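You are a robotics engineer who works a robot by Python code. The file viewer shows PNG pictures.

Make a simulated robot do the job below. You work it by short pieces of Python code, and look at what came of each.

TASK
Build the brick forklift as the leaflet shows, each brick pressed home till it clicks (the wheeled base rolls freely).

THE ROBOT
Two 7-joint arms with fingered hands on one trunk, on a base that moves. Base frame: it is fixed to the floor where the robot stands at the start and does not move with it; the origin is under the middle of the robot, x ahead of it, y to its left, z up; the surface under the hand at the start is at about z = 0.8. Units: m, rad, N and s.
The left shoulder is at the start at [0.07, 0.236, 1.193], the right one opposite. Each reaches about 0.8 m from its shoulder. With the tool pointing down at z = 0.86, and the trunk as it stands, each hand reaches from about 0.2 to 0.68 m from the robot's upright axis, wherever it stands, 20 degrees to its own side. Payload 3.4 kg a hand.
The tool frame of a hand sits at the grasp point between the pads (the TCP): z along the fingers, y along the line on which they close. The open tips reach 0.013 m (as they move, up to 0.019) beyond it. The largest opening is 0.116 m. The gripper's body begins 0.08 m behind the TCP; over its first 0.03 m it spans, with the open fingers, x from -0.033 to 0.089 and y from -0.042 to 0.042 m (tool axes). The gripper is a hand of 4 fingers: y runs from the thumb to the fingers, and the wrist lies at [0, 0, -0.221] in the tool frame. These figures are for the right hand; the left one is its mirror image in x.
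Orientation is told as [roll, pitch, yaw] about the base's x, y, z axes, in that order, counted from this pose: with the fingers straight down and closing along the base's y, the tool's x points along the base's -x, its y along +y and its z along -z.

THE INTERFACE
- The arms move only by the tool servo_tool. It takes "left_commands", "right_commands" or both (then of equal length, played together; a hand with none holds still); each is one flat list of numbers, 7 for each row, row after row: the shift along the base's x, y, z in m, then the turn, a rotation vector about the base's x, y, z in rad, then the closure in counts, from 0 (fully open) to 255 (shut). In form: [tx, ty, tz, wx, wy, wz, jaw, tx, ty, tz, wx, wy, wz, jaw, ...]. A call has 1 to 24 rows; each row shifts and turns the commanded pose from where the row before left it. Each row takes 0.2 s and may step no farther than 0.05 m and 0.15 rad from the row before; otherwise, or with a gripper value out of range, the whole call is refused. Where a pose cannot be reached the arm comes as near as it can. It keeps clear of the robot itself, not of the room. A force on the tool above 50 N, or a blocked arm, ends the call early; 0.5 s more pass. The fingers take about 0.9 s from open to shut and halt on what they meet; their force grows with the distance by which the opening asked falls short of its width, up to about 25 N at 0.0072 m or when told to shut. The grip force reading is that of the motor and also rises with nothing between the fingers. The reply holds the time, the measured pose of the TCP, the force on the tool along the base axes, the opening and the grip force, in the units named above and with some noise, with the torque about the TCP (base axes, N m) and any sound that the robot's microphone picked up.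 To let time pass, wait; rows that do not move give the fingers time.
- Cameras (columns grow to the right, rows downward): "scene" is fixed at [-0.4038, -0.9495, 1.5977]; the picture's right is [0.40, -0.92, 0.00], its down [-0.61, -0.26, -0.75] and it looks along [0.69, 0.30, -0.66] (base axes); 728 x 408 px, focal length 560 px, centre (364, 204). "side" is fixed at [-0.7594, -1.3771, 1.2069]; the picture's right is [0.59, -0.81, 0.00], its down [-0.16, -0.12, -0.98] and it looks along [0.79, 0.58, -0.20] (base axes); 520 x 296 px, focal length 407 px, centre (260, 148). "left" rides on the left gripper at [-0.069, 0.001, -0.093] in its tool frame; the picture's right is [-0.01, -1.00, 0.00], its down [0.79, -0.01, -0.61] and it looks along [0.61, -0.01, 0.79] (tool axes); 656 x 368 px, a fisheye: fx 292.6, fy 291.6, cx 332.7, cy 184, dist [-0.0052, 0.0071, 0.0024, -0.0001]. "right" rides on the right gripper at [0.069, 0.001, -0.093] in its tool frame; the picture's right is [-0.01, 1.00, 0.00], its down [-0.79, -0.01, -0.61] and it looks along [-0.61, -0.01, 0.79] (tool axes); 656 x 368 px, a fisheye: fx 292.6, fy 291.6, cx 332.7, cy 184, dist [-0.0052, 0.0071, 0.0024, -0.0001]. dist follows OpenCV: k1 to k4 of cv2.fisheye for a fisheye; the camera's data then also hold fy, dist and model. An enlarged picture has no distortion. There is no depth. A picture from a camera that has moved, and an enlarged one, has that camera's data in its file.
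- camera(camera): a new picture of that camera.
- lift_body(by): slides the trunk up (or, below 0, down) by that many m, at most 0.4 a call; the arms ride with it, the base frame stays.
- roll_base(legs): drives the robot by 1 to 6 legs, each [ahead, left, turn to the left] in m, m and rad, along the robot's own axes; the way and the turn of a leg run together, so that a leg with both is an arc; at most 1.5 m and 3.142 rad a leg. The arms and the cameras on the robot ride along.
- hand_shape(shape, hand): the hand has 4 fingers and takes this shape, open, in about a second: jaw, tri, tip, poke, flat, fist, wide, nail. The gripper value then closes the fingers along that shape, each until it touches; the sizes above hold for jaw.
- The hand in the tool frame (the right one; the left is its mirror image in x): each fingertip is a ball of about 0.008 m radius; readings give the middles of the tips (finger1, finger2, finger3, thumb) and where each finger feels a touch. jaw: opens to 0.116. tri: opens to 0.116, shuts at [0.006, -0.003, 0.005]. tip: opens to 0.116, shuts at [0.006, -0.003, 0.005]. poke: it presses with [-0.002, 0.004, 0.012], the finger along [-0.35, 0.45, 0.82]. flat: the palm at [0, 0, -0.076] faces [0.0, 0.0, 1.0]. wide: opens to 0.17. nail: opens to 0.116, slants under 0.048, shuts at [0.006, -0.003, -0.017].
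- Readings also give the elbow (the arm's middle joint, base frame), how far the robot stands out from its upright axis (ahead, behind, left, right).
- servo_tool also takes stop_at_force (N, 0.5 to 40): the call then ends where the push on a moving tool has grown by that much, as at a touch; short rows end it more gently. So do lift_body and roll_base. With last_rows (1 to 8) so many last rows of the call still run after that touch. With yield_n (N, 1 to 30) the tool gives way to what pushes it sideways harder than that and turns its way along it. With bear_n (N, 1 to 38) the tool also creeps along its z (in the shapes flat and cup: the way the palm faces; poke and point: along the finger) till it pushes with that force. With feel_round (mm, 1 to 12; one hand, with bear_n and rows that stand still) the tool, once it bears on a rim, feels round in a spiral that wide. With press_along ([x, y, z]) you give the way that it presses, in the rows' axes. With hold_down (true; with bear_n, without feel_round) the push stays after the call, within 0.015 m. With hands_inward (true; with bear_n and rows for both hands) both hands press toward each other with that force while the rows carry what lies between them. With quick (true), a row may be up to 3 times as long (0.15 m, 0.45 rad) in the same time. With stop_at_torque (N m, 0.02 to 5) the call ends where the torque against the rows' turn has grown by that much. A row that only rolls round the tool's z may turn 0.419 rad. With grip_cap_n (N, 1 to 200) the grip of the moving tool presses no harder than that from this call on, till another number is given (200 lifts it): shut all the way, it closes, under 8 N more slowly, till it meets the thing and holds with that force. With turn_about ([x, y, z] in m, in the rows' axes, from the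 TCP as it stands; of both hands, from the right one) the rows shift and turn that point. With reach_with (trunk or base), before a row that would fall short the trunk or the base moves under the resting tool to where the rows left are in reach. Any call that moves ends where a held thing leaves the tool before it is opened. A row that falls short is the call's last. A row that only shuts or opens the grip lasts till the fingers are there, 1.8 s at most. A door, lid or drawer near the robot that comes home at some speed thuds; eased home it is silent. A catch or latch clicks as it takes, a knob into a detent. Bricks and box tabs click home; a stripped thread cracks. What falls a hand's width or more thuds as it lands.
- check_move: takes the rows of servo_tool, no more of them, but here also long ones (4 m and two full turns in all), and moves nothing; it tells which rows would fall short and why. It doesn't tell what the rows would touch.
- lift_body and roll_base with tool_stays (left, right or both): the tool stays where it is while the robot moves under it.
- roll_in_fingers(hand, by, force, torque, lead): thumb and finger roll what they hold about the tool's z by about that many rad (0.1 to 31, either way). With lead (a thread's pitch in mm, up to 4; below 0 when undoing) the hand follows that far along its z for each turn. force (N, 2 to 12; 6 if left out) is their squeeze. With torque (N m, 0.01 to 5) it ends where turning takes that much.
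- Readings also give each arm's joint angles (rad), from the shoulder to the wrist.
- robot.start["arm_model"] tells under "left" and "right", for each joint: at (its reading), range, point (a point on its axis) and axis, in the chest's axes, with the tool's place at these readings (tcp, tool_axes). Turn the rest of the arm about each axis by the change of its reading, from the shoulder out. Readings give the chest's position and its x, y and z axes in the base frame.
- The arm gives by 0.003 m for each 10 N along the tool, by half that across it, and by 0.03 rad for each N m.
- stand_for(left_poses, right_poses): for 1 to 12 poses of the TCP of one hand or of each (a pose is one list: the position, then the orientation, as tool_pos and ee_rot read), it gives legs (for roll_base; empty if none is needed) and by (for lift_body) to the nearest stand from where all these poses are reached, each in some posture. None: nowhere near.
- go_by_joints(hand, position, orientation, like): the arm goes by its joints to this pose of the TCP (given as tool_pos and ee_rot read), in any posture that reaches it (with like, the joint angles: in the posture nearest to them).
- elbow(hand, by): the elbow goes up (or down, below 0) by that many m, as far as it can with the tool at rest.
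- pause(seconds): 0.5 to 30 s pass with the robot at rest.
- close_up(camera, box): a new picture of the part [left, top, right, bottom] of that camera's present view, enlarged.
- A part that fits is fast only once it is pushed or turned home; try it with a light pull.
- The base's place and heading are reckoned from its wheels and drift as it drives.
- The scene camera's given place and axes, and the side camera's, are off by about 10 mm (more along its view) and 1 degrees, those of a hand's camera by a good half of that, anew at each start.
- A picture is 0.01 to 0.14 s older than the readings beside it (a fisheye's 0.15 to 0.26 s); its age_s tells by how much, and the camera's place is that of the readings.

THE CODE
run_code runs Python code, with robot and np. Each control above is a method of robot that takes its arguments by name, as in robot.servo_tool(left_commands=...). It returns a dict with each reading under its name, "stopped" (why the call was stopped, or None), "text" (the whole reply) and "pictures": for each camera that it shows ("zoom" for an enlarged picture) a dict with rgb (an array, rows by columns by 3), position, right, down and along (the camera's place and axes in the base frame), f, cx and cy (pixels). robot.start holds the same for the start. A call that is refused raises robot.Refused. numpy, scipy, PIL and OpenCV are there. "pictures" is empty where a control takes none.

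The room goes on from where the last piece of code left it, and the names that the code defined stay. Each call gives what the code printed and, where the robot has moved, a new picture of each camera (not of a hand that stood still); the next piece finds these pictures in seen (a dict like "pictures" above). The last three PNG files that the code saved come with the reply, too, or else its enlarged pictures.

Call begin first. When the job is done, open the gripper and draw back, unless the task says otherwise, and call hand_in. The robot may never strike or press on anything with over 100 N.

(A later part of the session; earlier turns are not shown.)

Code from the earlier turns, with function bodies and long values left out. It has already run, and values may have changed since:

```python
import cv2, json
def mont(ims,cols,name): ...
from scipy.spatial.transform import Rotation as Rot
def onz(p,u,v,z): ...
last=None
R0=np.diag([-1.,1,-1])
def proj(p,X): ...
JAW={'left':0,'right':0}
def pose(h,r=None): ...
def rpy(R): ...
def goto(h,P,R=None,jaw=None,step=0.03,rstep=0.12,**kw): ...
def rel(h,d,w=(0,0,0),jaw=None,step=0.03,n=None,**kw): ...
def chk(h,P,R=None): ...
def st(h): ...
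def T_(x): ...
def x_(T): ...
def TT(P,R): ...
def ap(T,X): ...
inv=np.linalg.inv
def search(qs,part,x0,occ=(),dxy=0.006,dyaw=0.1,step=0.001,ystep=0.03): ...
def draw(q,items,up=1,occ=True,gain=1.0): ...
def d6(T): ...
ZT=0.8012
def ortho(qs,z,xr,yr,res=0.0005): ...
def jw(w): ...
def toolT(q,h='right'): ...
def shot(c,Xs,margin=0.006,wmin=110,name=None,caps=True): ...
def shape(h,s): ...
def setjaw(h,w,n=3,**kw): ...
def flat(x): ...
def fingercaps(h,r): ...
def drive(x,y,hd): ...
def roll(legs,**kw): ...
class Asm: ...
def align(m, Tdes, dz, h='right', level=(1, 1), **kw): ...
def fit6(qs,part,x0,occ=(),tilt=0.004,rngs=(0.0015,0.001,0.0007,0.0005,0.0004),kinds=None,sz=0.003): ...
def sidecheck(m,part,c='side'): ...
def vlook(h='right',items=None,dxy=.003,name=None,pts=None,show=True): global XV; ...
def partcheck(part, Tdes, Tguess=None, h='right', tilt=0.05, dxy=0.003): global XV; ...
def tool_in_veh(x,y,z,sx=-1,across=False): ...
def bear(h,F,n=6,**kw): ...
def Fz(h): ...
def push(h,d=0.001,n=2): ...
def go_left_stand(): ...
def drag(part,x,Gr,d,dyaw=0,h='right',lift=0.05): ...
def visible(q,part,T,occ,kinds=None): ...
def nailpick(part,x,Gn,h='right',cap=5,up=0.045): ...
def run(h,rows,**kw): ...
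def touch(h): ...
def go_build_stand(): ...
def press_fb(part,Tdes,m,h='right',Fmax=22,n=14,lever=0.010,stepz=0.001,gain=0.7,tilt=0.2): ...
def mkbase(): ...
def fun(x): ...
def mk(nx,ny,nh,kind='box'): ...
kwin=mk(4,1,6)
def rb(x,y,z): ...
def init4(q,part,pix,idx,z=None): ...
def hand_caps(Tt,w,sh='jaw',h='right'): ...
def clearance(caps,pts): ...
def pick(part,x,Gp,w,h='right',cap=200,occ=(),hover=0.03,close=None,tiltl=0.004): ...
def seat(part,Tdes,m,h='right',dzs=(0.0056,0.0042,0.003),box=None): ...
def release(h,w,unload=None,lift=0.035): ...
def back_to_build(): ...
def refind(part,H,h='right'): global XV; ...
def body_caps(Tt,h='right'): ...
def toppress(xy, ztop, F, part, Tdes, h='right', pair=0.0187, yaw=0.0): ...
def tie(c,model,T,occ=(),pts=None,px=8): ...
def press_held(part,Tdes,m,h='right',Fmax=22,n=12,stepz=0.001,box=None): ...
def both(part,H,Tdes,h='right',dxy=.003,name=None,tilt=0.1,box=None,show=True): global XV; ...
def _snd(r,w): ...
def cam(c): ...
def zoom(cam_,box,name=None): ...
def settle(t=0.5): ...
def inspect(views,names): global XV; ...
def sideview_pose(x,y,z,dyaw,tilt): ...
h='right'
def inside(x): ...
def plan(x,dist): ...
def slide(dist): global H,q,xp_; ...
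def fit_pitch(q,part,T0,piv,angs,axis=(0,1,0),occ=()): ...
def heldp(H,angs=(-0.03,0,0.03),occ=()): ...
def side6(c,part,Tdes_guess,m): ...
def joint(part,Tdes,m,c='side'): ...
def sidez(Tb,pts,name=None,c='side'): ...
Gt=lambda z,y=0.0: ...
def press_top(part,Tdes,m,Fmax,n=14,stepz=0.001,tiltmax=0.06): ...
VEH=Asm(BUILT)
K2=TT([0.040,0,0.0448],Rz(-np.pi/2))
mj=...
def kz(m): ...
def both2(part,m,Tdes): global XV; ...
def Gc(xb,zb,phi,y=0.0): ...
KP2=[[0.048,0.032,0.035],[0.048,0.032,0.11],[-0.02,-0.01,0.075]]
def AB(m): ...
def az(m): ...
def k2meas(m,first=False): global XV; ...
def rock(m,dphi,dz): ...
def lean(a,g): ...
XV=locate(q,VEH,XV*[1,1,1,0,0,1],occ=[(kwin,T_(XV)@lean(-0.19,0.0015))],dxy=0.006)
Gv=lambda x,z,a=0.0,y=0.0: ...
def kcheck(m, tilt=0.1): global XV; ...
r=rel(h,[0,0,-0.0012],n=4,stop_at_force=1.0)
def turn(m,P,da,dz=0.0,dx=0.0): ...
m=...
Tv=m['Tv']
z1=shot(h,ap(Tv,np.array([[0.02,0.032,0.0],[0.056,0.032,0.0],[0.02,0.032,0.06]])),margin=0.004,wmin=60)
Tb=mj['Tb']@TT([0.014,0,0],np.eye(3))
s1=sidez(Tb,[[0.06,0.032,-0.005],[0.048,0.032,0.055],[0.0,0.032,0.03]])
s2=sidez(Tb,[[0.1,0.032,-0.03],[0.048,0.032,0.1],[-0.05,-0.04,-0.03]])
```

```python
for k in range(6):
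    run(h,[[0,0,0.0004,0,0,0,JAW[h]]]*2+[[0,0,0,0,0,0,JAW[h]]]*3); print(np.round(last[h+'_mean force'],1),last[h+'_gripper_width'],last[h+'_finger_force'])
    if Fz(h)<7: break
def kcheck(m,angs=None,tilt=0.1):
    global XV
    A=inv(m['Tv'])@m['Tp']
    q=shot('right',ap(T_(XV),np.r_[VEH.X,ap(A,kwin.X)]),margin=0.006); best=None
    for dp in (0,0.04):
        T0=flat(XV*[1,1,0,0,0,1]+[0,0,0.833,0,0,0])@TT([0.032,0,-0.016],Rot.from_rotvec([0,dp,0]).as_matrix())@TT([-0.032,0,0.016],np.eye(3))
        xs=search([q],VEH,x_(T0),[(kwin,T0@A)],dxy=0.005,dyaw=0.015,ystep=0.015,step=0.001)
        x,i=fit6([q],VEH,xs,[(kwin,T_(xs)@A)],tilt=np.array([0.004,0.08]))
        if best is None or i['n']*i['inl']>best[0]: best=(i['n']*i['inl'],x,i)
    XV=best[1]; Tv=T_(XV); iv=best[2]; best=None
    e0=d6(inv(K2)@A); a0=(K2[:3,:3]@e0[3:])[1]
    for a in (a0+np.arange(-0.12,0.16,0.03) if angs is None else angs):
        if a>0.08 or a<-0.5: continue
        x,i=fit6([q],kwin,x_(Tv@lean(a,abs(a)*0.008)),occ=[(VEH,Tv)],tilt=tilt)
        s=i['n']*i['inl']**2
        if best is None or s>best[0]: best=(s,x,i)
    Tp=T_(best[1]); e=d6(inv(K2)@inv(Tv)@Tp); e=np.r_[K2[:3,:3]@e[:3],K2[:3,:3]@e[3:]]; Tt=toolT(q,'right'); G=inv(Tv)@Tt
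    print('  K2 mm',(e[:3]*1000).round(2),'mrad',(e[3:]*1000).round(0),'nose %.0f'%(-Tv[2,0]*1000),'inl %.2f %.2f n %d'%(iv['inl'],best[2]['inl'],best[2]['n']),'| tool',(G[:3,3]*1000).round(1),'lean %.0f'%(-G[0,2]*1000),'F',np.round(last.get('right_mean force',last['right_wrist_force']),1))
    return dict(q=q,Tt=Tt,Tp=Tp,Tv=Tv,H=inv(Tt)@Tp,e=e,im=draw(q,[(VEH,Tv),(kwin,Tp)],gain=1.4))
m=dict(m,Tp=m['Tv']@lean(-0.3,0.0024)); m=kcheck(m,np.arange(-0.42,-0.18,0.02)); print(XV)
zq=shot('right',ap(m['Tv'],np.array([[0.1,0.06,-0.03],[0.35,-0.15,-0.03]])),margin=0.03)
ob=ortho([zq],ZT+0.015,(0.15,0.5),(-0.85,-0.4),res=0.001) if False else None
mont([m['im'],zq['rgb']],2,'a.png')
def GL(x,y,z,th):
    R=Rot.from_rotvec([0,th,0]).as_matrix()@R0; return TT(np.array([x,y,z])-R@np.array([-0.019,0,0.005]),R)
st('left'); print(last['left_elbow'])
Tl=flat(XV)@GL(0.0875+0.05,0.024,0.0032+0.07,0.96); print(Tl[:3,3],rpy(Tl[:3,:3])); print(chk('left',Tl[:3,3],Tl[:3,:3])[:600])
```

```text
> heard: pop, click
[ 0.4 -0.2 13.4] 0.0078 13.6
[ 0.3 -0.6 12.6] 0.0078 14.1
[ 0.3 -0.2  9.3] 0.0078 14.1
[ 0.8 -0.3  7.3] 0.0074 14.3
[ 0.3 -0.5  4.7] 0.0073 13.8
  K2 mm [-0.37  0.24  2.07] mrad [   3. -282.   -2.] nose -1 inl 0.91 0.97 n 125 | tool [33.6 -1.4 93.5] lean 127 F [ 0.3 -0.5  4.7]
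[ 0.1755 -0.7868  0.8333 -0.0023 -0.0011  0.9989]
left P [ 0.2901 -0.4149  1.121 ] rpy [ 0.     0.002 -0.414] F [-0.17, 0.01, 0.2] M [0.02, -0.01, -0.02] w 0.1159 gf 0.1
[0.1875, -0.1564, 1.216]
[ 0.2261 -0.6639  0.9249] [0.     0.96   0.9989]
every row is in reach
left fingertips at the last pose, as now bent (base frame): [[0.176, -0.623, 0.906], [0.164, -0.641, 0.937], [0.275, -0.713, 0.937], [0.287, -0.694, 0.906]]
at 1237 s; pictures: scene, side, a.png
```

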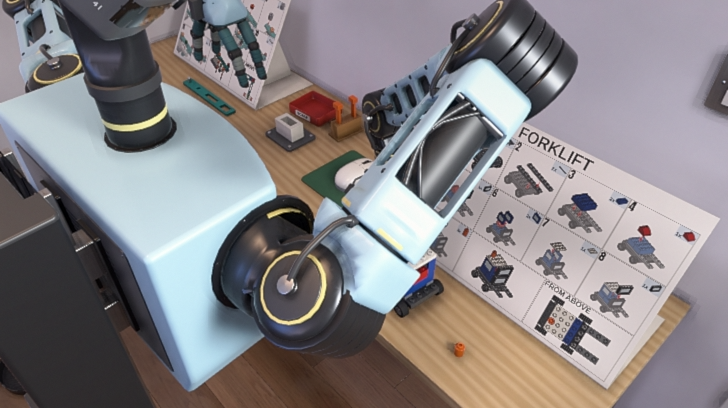

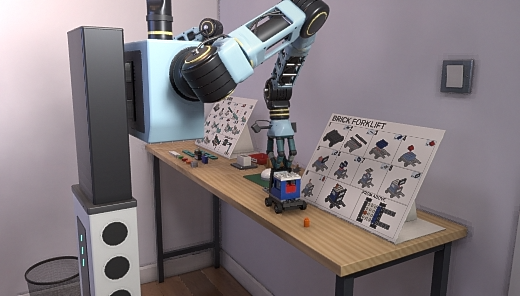

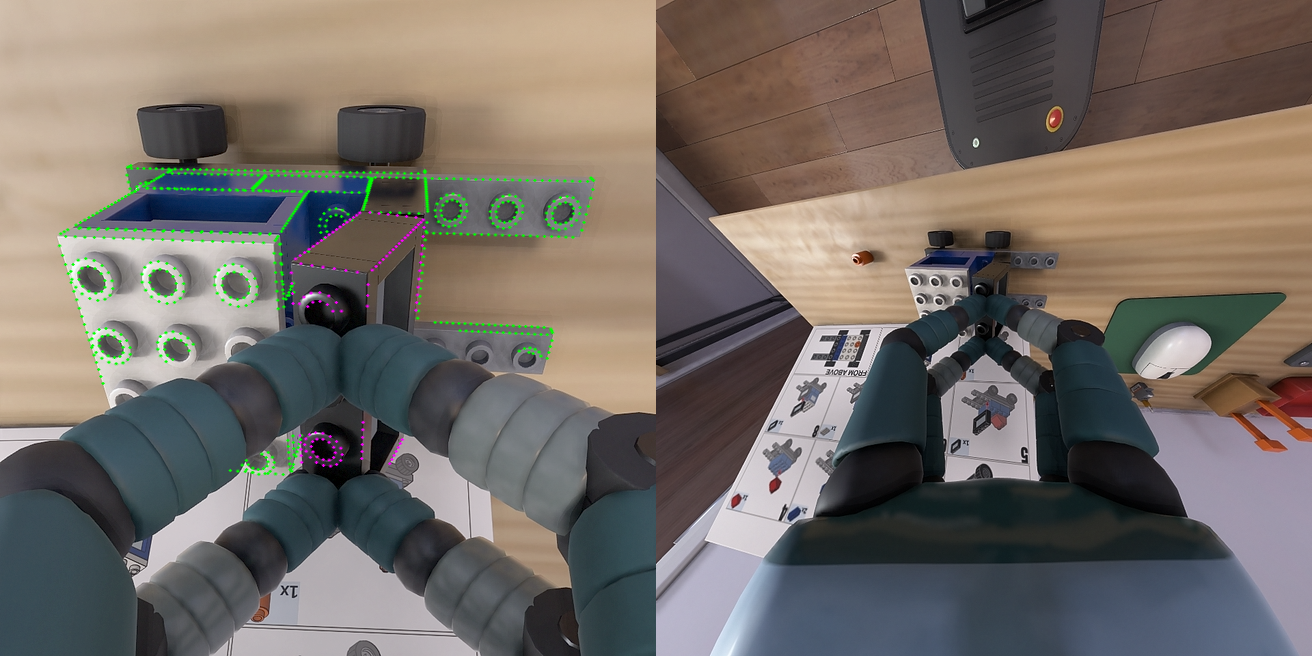

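```python
Ti=inv(flat(XV))
for uv in ((1205-656,335),(1170-656,325),(1135-656,365),(1150-656,378)): print(ap(Ti,onz(zq,*uv,ZT+0.012)))
T1=flat(XV)@GL(0.0875+0.10,0.03,0.0032+0.15,0.96)
print(chk('left',T1[:3,3],T1[:3,:3])[:200])
goto('left',T1[:3,3],T1[:3,:3],jaw=jw(0.030),step=0.02,rstep=0.1); settle(); st('left'); st('right')
T2=flat(XV)@GL(0.0875+0.05,0.024,0.0032+0.055,0.96)
goto('left',T2[:3,3],T2[:3,:3],step=0.012,stop_at_force=3); settle(); st('left'); st('right'); print(last['left_elbow'])
```

```text
[ 0.3298 -0.0754 -0.0201]
[ 0.2768 -0.0622 -0.0201]
[ 0.2797 -0.1485 -0.0201]
[ 0.3219 -0.1796 -0.0201]
every row is in reach
left fingertips at the last pose, as now bent (base frame): [[0.197, -0.577, 0.986], [0.185, -0.596, 1.017], [0.296, -0.667, 1.016], [0.308, -0.649, 0.985]]
left P [ 0.2488 -0.6191  1.0056] rpy [0.007 0.96  1.006] F [0.3, -0.23, 0.28] M [-0.01, -0.03, -0.03] w 0.0298 gf 0.1
right P [ 0.1954 -0.7596  0.9271] rpy [-0.126 -0.002 -0.561] F [0.36, -0.05, 4.22] M [0.0, -0.02, -0.01] w 0.0073 gf 13.8
left P [ 0.2241 -0.6644  0.9093] rpy [0.007 0.961 1.006] F [-0.16, 0.22, 0.26] M [0.05, 0.01, 0.03] w 0.0298 gf 0.1
right P [ 0.1953 -0.7597  0.9271] rpy [-0.126 -0.002 -0.561] F [0.05, -0.03, 4.03] M [0.0, -0.06, -0.03] w 0.0073 gf 14.0
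[0.2437, -0.2288, 1.1244]
at 1247 s; pictures: scene, left, side
```

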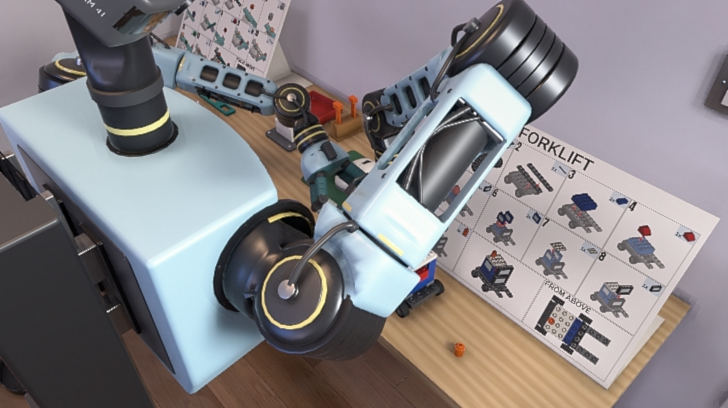

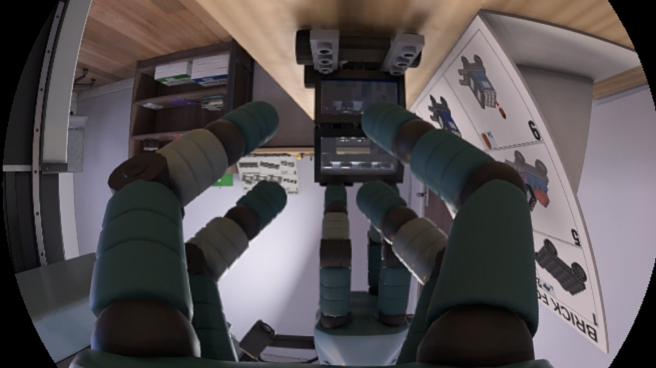

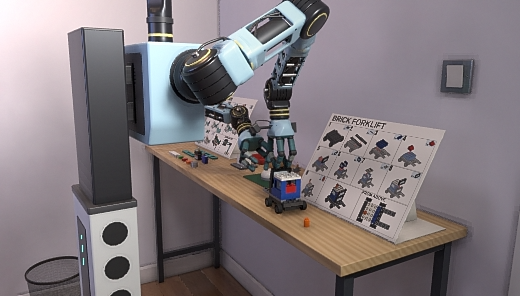

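```python
def lz(pts,margin=0.003,gain=2.0,wmin=50):
    zq=shot('left',ap(T_(XV),np.array(pts)),margin=margin,wmin=wmin); return np.ascontiguousarray(draw(zq,[],gain=gain)[::-1,::-1])
i0=lz([[0.048,0.036,-0.03],[0.048,-0.036,0.09]],margin=0.008)
T3=flat(XV)@GL(0.0875+0.022,0.024,0.0032+0.012,0.96)
print(chk('left',T3[:3,3],T3[:3,:3])[:100])
goto('left',T3[:3,3],T3[:3,:3],step=0.006,stop_at_force=2); settle(); st('left'); st('right')
i1=lz([[0.048,0.036,-0.03],[0.048,-0.036,0.09]],margin=0.008)
zq=shot('right',ap(T_(XV),np.array([[0.05,0.06,0.0],[0.14,-0.01,0.0]])),margin=0.01)
im=np.ascontiguousarray(draw(zq,[(VEH,T_(XV))],gain=1.3))
Tl=TT(*pose('left'))
for f in np.array(last['left_fingertips']):
    P=ap(Tl,f); u=proj(zq,P[None])[0]; rr_=0.008*zq['f']/((P-zq['position'])@zq['along']); cv2.circle(im,(int(u[0]),int(u[1])),int(rr_),(255,255,0),1); print(ap(inv(T_(XV)),P))
Tb=mj['Tb']@TT([0.014,0,0],np.eye(3))
mont([i0,i1,im,sidez(Tb,[[0.13,0.06,-0.03],[0.048,0.032,0.06],[0.03,0.032,0.03]])],2,'a.png')
```

```text
every row is in reach
left fingertips at the last pose, as now bent (base frame): [[0.197, -0.668, 0
left P [ 0.212  -0.6872  0.866 ] rpy [-0.011  0.961  0.99 ] F [-0.11, -0.06, -0.41] M [-0.04, 0.0, -0.01] w 0.0298 gf 0.1
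right P [ 0.1953 -0.7598  0.9271] rpy [-0.126 -0.002 -0.561] F [0.62, -0.28, 4.11] M [-0.04, 0.0, -0.02] w 0.0073 gf 13.8
[0.1101 0.0465 0.0138]
[0.0888 0.0457 0.0448]
[ 0.0893 -0.0001  0.0455]
[0.1104 0.0003 0.0139]
at 1250 s; pictures: scene, left, side, a.png
```

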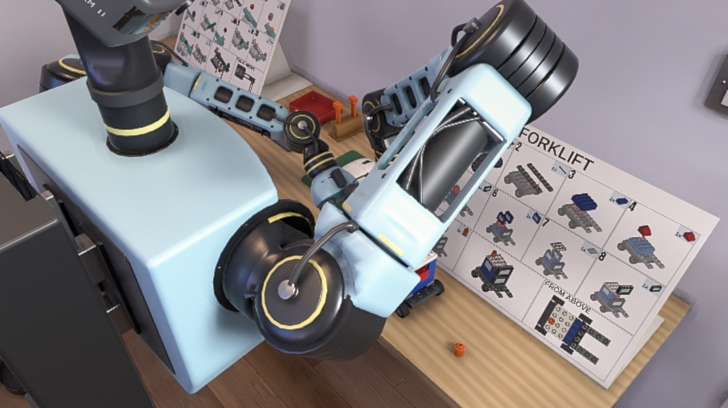

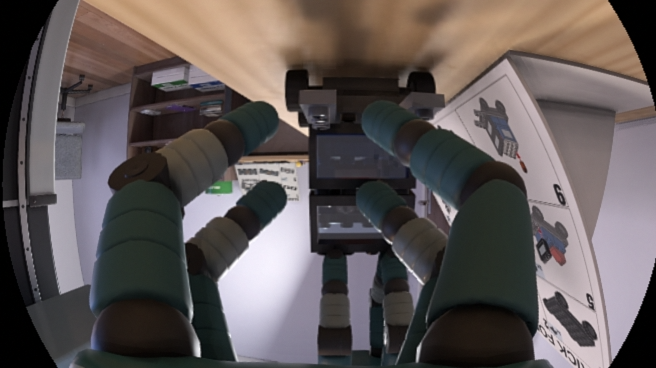

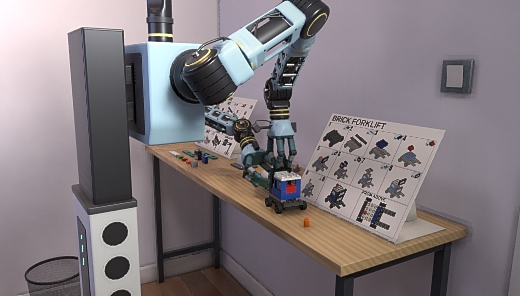

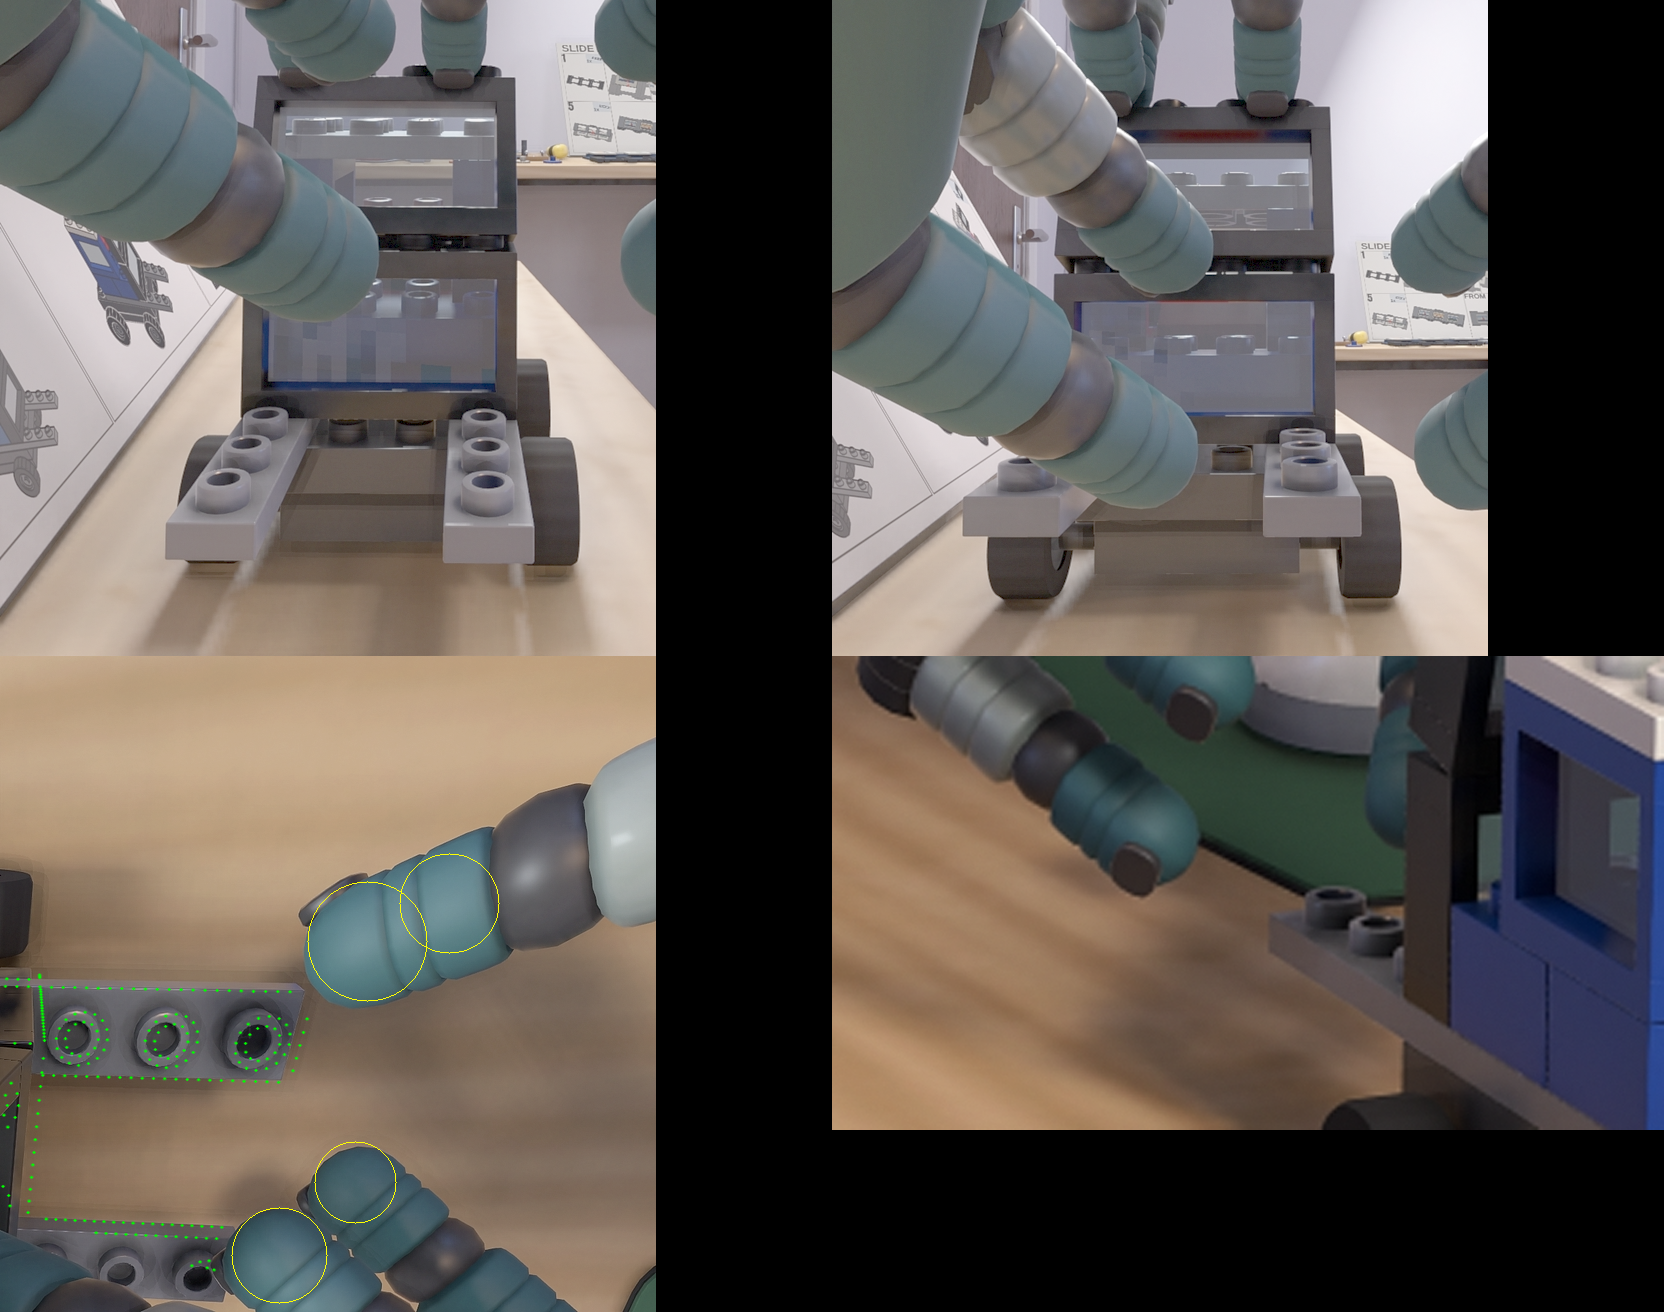

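```python
def lfing(Tv):
    Tl=TT(*pose('left')); F=ap(inv(Tv)@Tl,np.array(last['left_fingertips'])); print('   left tips mm',(F*1000).round(1).tolist()); return F
m=kcheck(m); F=lfing(m['Tv'])
lo=F[[0,3]].mean(0); d=np.array([0.0875,0.024,0.0032])-lo
Rv=flat(XV)[:3,:3]
rel('left',Rv@[0,d[1],d[2]],step=0.003,stop_at_force=2); rel('left',Rv@[d[0],0,0],step=0.004,stop_at_force=2); settle(); m=kcheck(m); F=lfing(m['Tv'])
lo=F[[0,3]].mean(0); d=np.array([0.0875,0.024,0.0032])-lo
if np.abs(d).max()>0.0005: rel('left',Rv@d,n=3,stop_at_force=2); settle(); F=lfing(m['Tv'])
st('left')
i1=lz([[0.09,0.05,-0.02],[0.09,-0.005,0.03]],margin=0.008)
mont([i1,m['im']],2,'a.png')
```

```text
K2 mm [0.18 0.06 1.79] mrad [  -3. -263.    4.] nose -1 inl 0.93 0.97 n 128 | tool [34.8 -1.4 93.5] lean 127 F [ 0.6 -0.3  4.1]
   left tips mm [[111.7, 46.1, 13.6], [90.4, 45.4, 44.7], [90.7, -0.4, 45.3], [111.8, -0.1, 13.7]]
  K2 mm [0.2  0.05 1.56] mrad [   0. -264.    6.] nose -1 inl 0.94 0.96 n 128 | tool [34.8 -1.4 93.5] lean 127 F [ 0.4 -0.2  4.3]
   left tips mm [[88.5, 47.0, 4.7], [67.1, 46.4, 35.7], [67.3, 0.6, 36.3], [88.4, 0.8, 4.7]]
   left tips mm [[86.2, 46.4, 2.6], [64.8, 45.7, 33.6], [65.1, -0.1, 34.2], [86.2, 0.2, 2.6]]
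left P [ 0.198  -0.7086  0.8549] rpy [-0.009  0.962  0.99 ] F [0.07, -0.14, 0.16] M [-0.02, 0.0, -0.02] w 0.0298 gf 0.0
at 1256 s; pictures: scene, left, side, a.png
```

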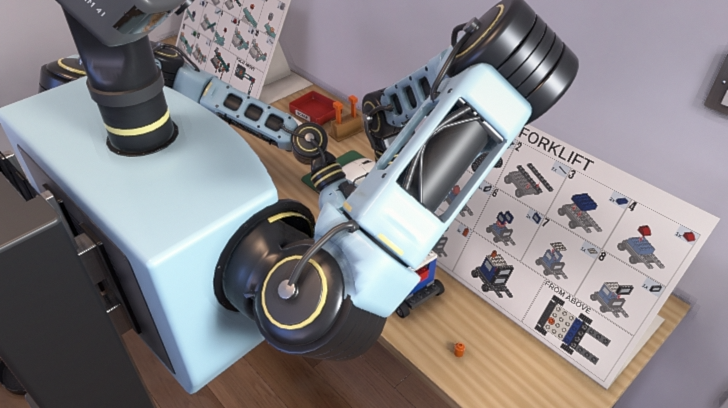

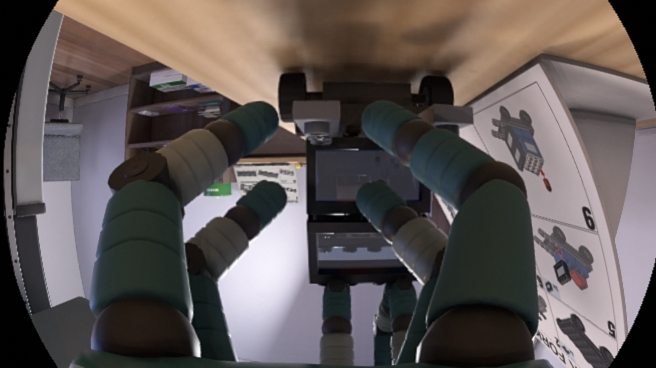

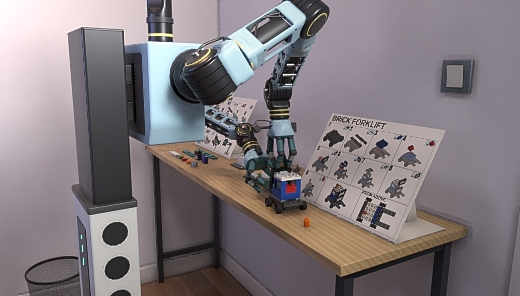

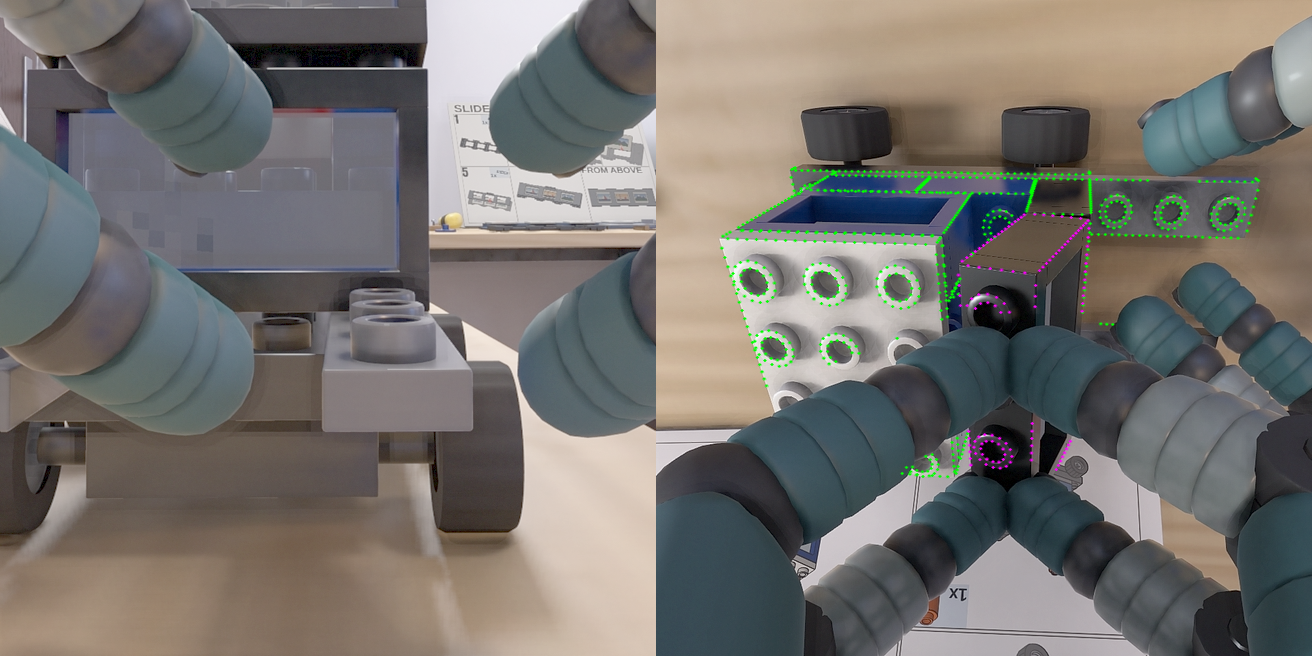

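```python
rel('left',Rv@[0.0008,0.001,-0.0022],n=3,stop_at_force=2); settle(); F=lfing(m['Tv'])
i0=lz([[0.09,0.05,-0.02],[0.09,-0.005,0.03]],margin=0.008)
run('left',[[0,0,0,0,0,0,jw(v)] for v in (0.026,0.022,0.018,0.015,0.012,0.009)]+[[0,0,0,0,0,0,255]]*4,grip_cap_n=14); settle(1.0); st('left'); touch('left'); st('right')
m=kcheck(m); F=lfing(m['Tv'])
i1=lz([[0.09,0.05,-0.02],[0.09,-0.005,0.03]],margin=0.008)
i2=lz([[0.048,0.036,0.0],[0.048,-0.036,0.09]],margin=0.004)
mont([i0,i1,i2,m['im']],2,'a.png')
```

```text
left tips mm [[88.7, 48.1, 1.9], [67.4, 47.5, 33.0], [67.6, 1.7, 33.7], [88.6, 1.9, 2.0]]
left P [ 0.1976 -0.7071  0.8532] rpy [-0.011  0.961  0.99 ] F [-0.69, -0.46, -0.04] M [0.02, 0.01, -0.06] w 0.0136 gf 13.7
  touch [[-0.0192, 0.0072, 0.0037], None, None, [-0.02, -0.0083, 0.0021]]
right P [ 0.1953 -0.7597  0.9271] rpy [-0.126 -0.002 -0.561] F [0.56, 0.25, 3.99] M [0.03, -0.01, -0.02] w 0.0073 gf 14.0
  K2 mm [0.14 0.09 1.6 ] mrad [  -1. -260.    4.] nose -2 inl 0.93 0.97 n 130 | tool [34.8 -1.4 93.4] lean 127 F [0.6 0.2 4. ]
   left tips mm [[87.2, 36.9, 1.8], [68.8, 30.2, 34.6], [68.4, 18.9, 34.5], [88.8, 11.5, 2.7]]
at 1260 s; pictures: scene, left, side, a.png
```

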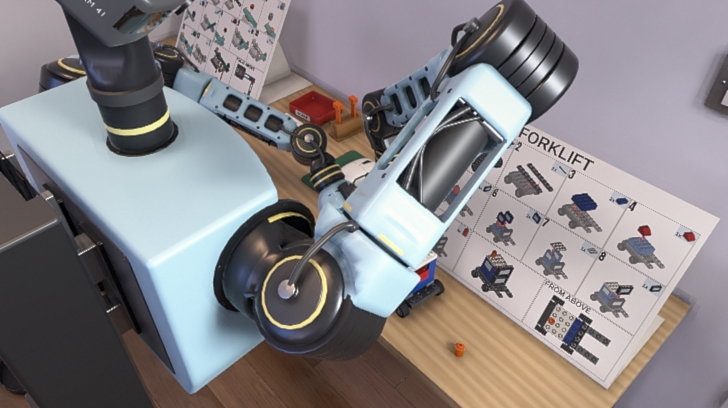

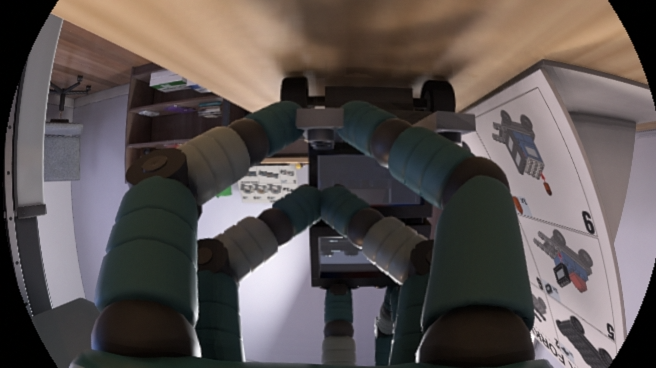

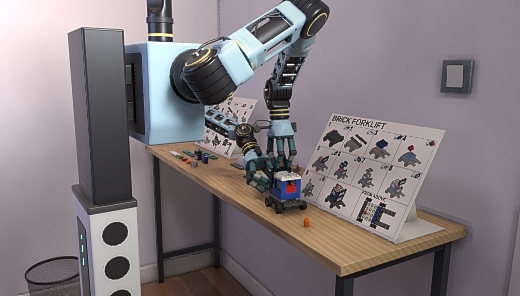

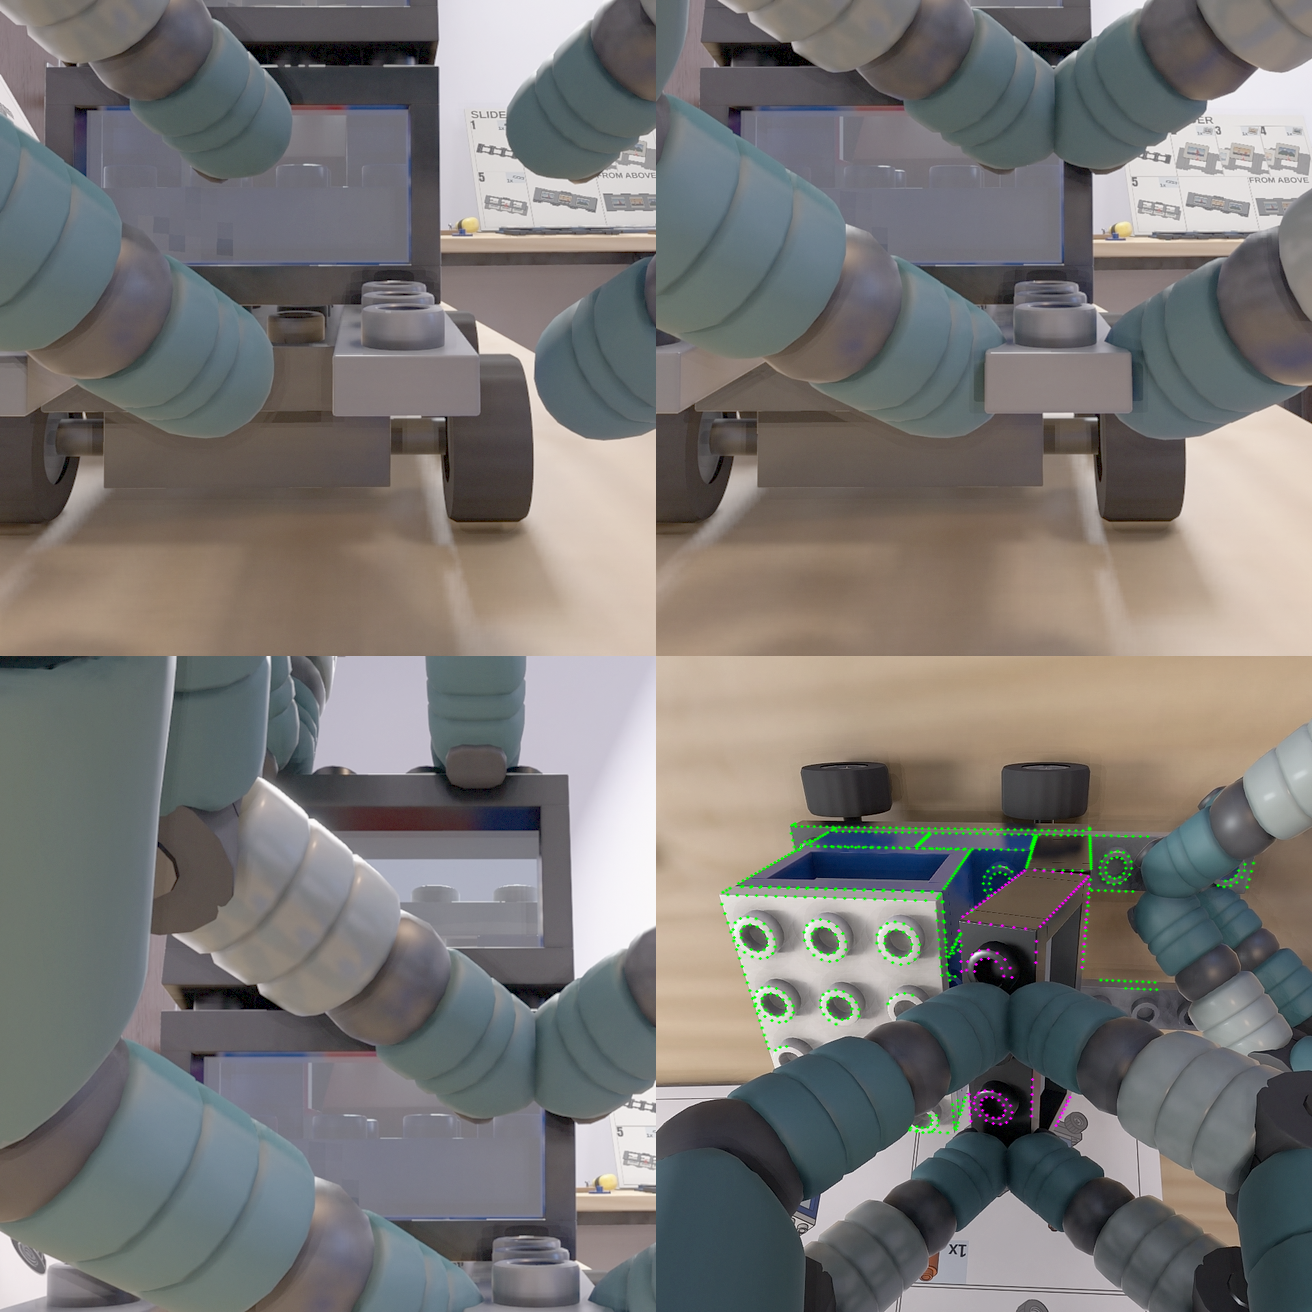

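```python
def vf(hh):
    F=last.get(hh+'_mean force') or last[hh+'_wrist_force']; return (Rv.T@np.array(F)).round(1)
def slip(m):
    return ap(inv(m['Tp']),m['Tt'][:3,3])*1000
def step(dx,dz,da=0.0):
    d=Rv@[dx,0,-dz]; w=Rv@[0,da,0]
    r=run('right',[[*(d/2),*(w/2),JAW['right']]]*2+[[0,0,0,0,0,0,JAW['right']]]*4); t=r['text'].lower()
    return [s for s in ('click','pop') if 'heard' in t and s in t.split('heard')[1][:40]]
for k in range(6):
    s=step(0,0.001); print('R',vf('right'),'L',vf('left'),s)
    if s or Fz('right')>12.5: break
m=kcheck(m); s0=slip(m); print(s0)
if not s:
  for k in range(5):
    s=step(0.001,np.clip((14-Fz('right'))*0.0003,-0.0005,0.0008)+0.0002); m=kcheck(m); print('      R',vf('right'),'L',vf('left'),'tool on K2',slip(m).round(1),s)
    if s or vf('right')[0]<-5 or abs(m['Tv'][2,0])>0.015 or abs(slip(m)[1]-s0[1])>2.5: break
i2=lz([[0.048,0.036,0.0],[0.048,-0.036,0.09]],margin=0.004)
mont([i2,m['im'],kz(m),sidez(Tb,KP2)],2,'a.png')
```

```text
R [ 0.8 -1.   6. ] L [-0.9  0.3 -0.1] []
R [ 0.8 -0.7  9.3] L [-0.8  0.3 -0.1] []
R [ 0.3 -0.6 14.6] L [-0.2 -0.2 -0. ] []
  K2 mm [0.18 0.1  1.61] mrad [  -0. -263.    3.] nose -2 inl 0.95 0.98 n 132 | tool [34.8 -1.4 93.3] lean 126 F [ 0.6 -0.1 14.6]
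[ 1.5157  7.0007 46.6838]
  K2 mm [0.18 0.11 1.65] mrad [  -1. -261.    3.] nose -1 inl 0.95 0.95 n 132 | tool [34.9 -1.4 93.4] lean 127 F [ 1.6 -1.9 12.2]
      R [-0.7 -2.3 12.2] L [ 0.3  0.7 -0.3] tool on K2 [ 1.5  7.  46.7] []
  K2 mm [0.16 0.05 1.6 ] mrad [  -2. -258.    3.] nose 0 inl 0.94 0.97 n 131 | tool [35.  -1.4 93.3] lean 125 F [ 0.  -2.  14.6]
      R [-1.6 -1.1 14.6] L [2.  0.6 0.1] tool on K2 [ 1.5  7.  46.6] []
  K2 mm [0.21 0.06 1.69] mrad [  -4. -256.    2.] nose 7 inl 0.94 0.98 n 131 | tool [35.1 -1.4 93.3] lean 120 F [-0.1 -2.7 15.1]
      R [-2.3 -1.4 15.1] L [2.1 1.4 0.1] tool on K2 [ 1.6  6.9 46.6] []
  K2 mm [0.42 0.04 1.55] mrad [  -4. -242.    3.] nose 6 inl 0.93 0.97 n 124 | tool [35.8 -1.4 93.3] lean 120 F [-0.  -2.4 14.7]
      R [-2.  -1.3 14.7] L [ 2.1  1.6 -0.1] tool on K2 [ 1.6  6.8 46.7] []
  K2 mm [0.45 0.01 1.29] mrad [  -5. -210.    3.] nose 9 inl 0.93 0.99 n 117 | tool [36.9 -1.4 93.1] lean 120 F [-1.4 -2.2 14.3]
      R [-2.5 -0.  14.3] L [2.4 1.2 0.2] tool on K2 [ 1.7  6.3 46.8] []
at 1271 s; pictures: scene, right, side, a.png
```

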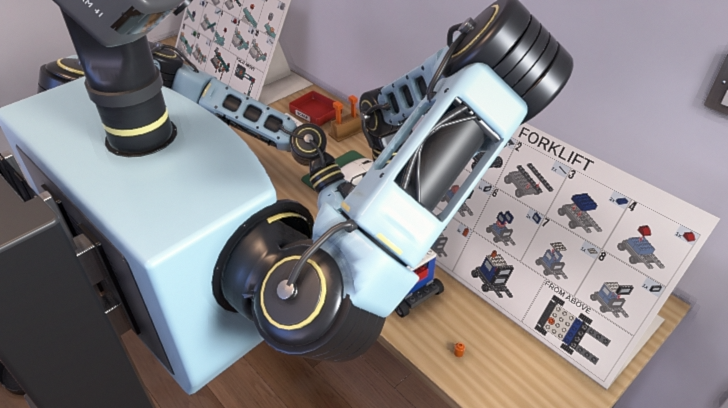

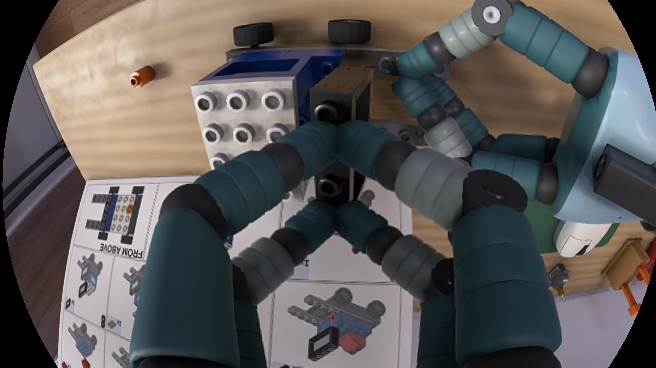

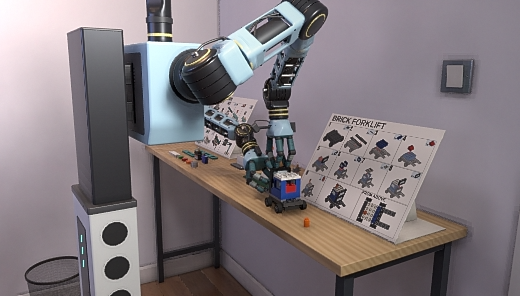

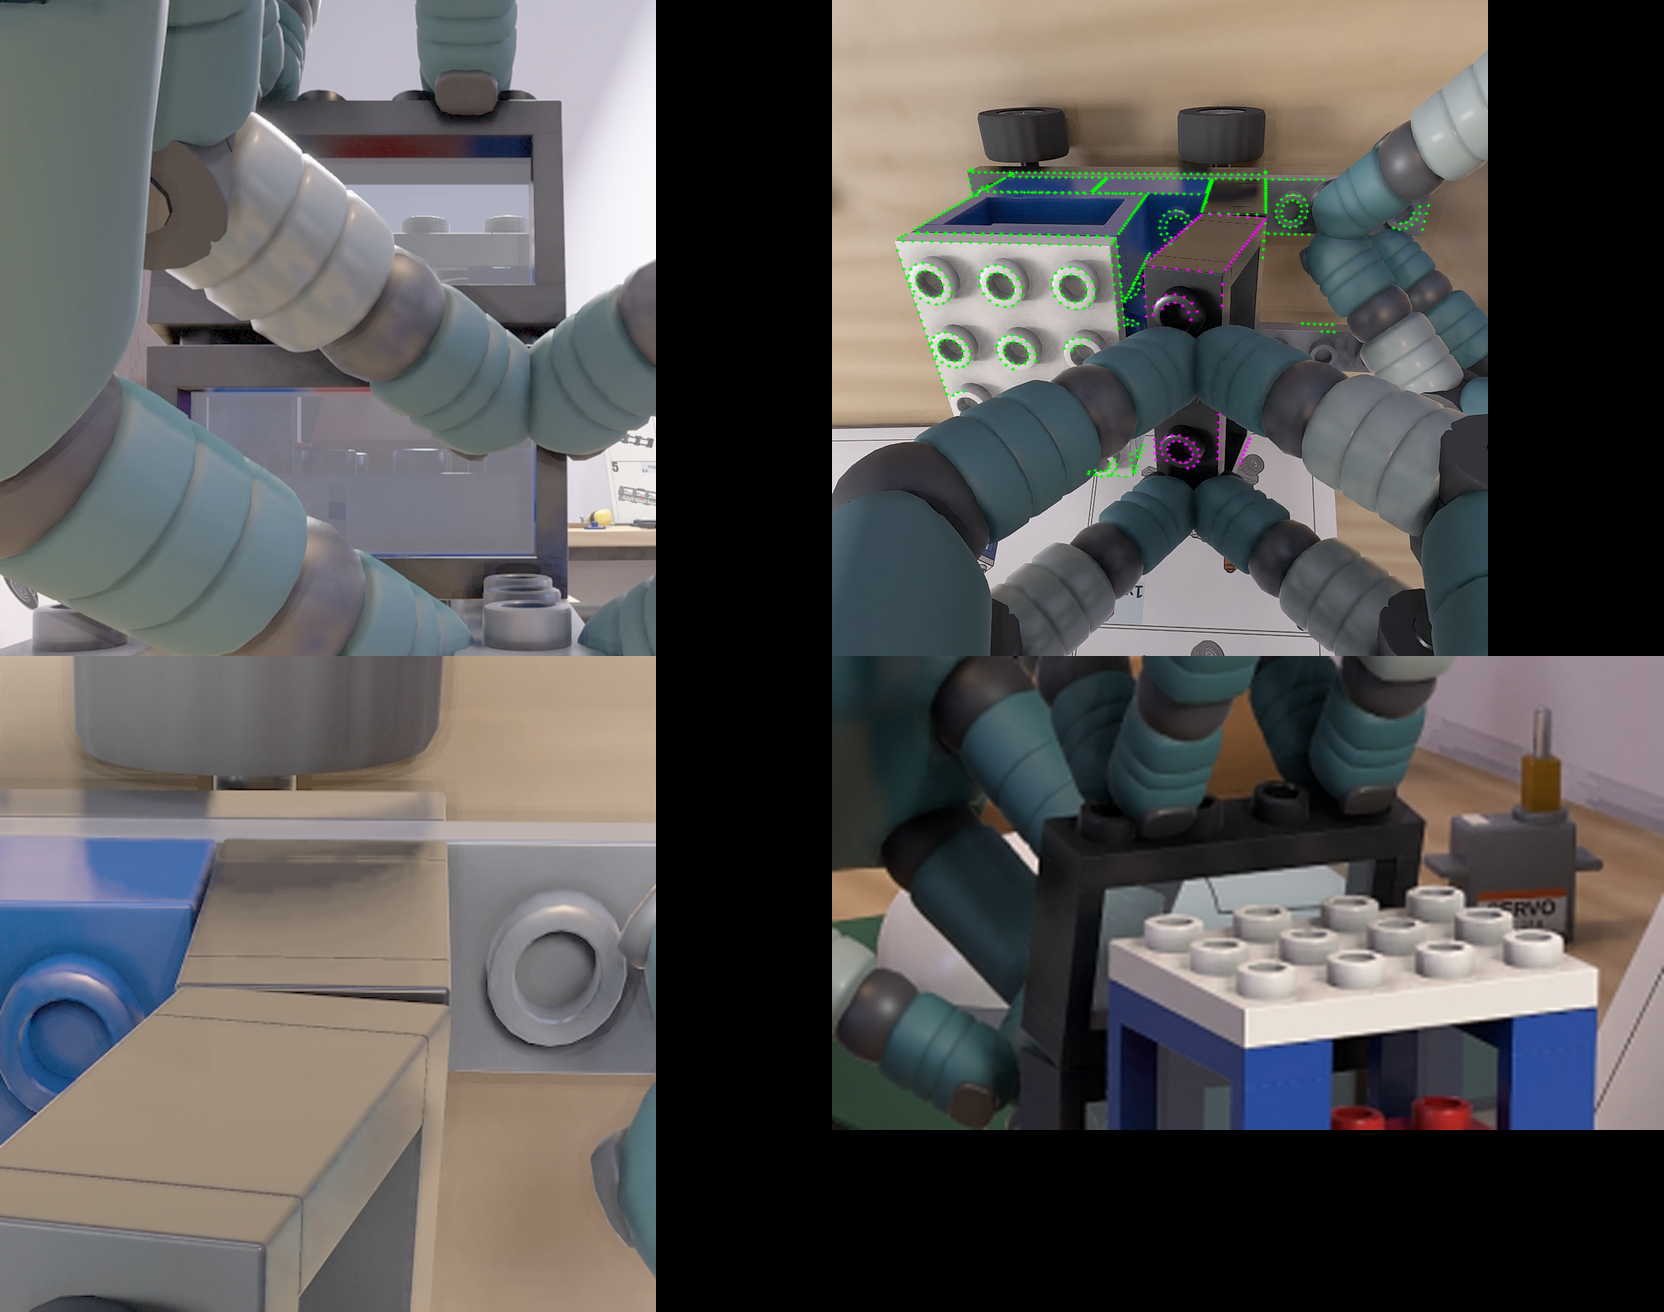

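```python
for k in range(12):
    lean_=m['e'][4]
    dx=0.0008 if lean_<-0.04 else max(0.0,-lean_*0.02)
    s=step(dx,np.clip((14.5-Fz('right'))*0.0003,-0.0005,0.0008)+0.0002); m=kcheck(m); print('      R',vf('right'),'L',vf('left'),'tool on K2',slip(m).round(1),s)
    if s or vf('right')[0]<-5 or abs(m['Tv'][2,0])>0.022 or abs(slip(m)[1]-s0[1])>7 or m['e'][4]>-0.012: break
i2=lz([[0.048,0.036,0.0],[0.048,-0.036,0.09]],margin=0.004)
mont([i2,m['im'],kz(m),sidez(Tb,KP2)],2,'a.png')
```

```text
K2 mm [0.49 0.04 1.28] mrad [  -4. -202.    1.] nose 8 inl 0.93 0.97 n 118 | tool [37.1 -1.4 93.2] lean 121 F [-0.9 -1.9 14.5]
      R [-2.1 -0.3 14.5] L [2.3 1.2 0.2] tool on K2 [ 1.6  6.2 46.8] []
  K2 mm [0.63 0.17 1.33] mrad [  -2. -188.   -3.] nose 9 inl 0.94 0.94 n 123 | tool [37.7 -1.4 93.1] lean 120 F [-0.1 -2.9 14.9]
      R [-2.5 -1.5 14.9] L [2.  1.9 0. ] tool on K2 [ 1.6  5.9 46.7] []
  K2 mm [0.75 0.32 1.33] mrad [  -1. -166.   -3.] nose 8 inl 0.95 0.98 n 126 | tool [38.5 -1.3 93.3] lean 122 F [-0.6 -2.  14.7]
      R [-2.1 -0.6 14.7] L [2.  1.3 0. ] tool on K2 [ 1.7  5.6 46.8] []
  K2 mm [0.66 0.28 0.82] mrad [  -1. -107.    0.] nose -0 inl 0.95 0.97 n 115 | tool [40.4 -1.3 93. ] lean 128 F [-1.1 -1.9 14.7]
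      R [-2.2 -0.1 14.7] L [ 1.9  1.4 -0.1] tool on K2 [ 1.6  4.8 47.1] []
  K2 mm [0.08 0.09 0.26] mrad [ -4. -52.  -4.] nose -2 inl 0.94 0.97 n 117 | tool [41.8 -1.3 92.7] lean 130 F [-1.1 -1.3 14.5]
      R [-1.6  0.2 14.5] L [ 1.3  1.4 -0.1] tool on K2 [ 1.6  4.2 47.5] []
  > heard: click
  K2 mm [ 0.07  0.03 -0.  ] mrad [ -6. -17.  -1.] nose -1 inl 0.94 0.97 n 116 | tool [43.1 -1.3 92.5] lean 129 F [ 0.2 -1.6 14.2]
      R [-1.2 -1.1 14.2] L [1.1 1.5 0.4] tool on K2 [ 1.6  3.8 47.6] ['click']
at 1281 s; pictures: scene, right, side, a.png
```

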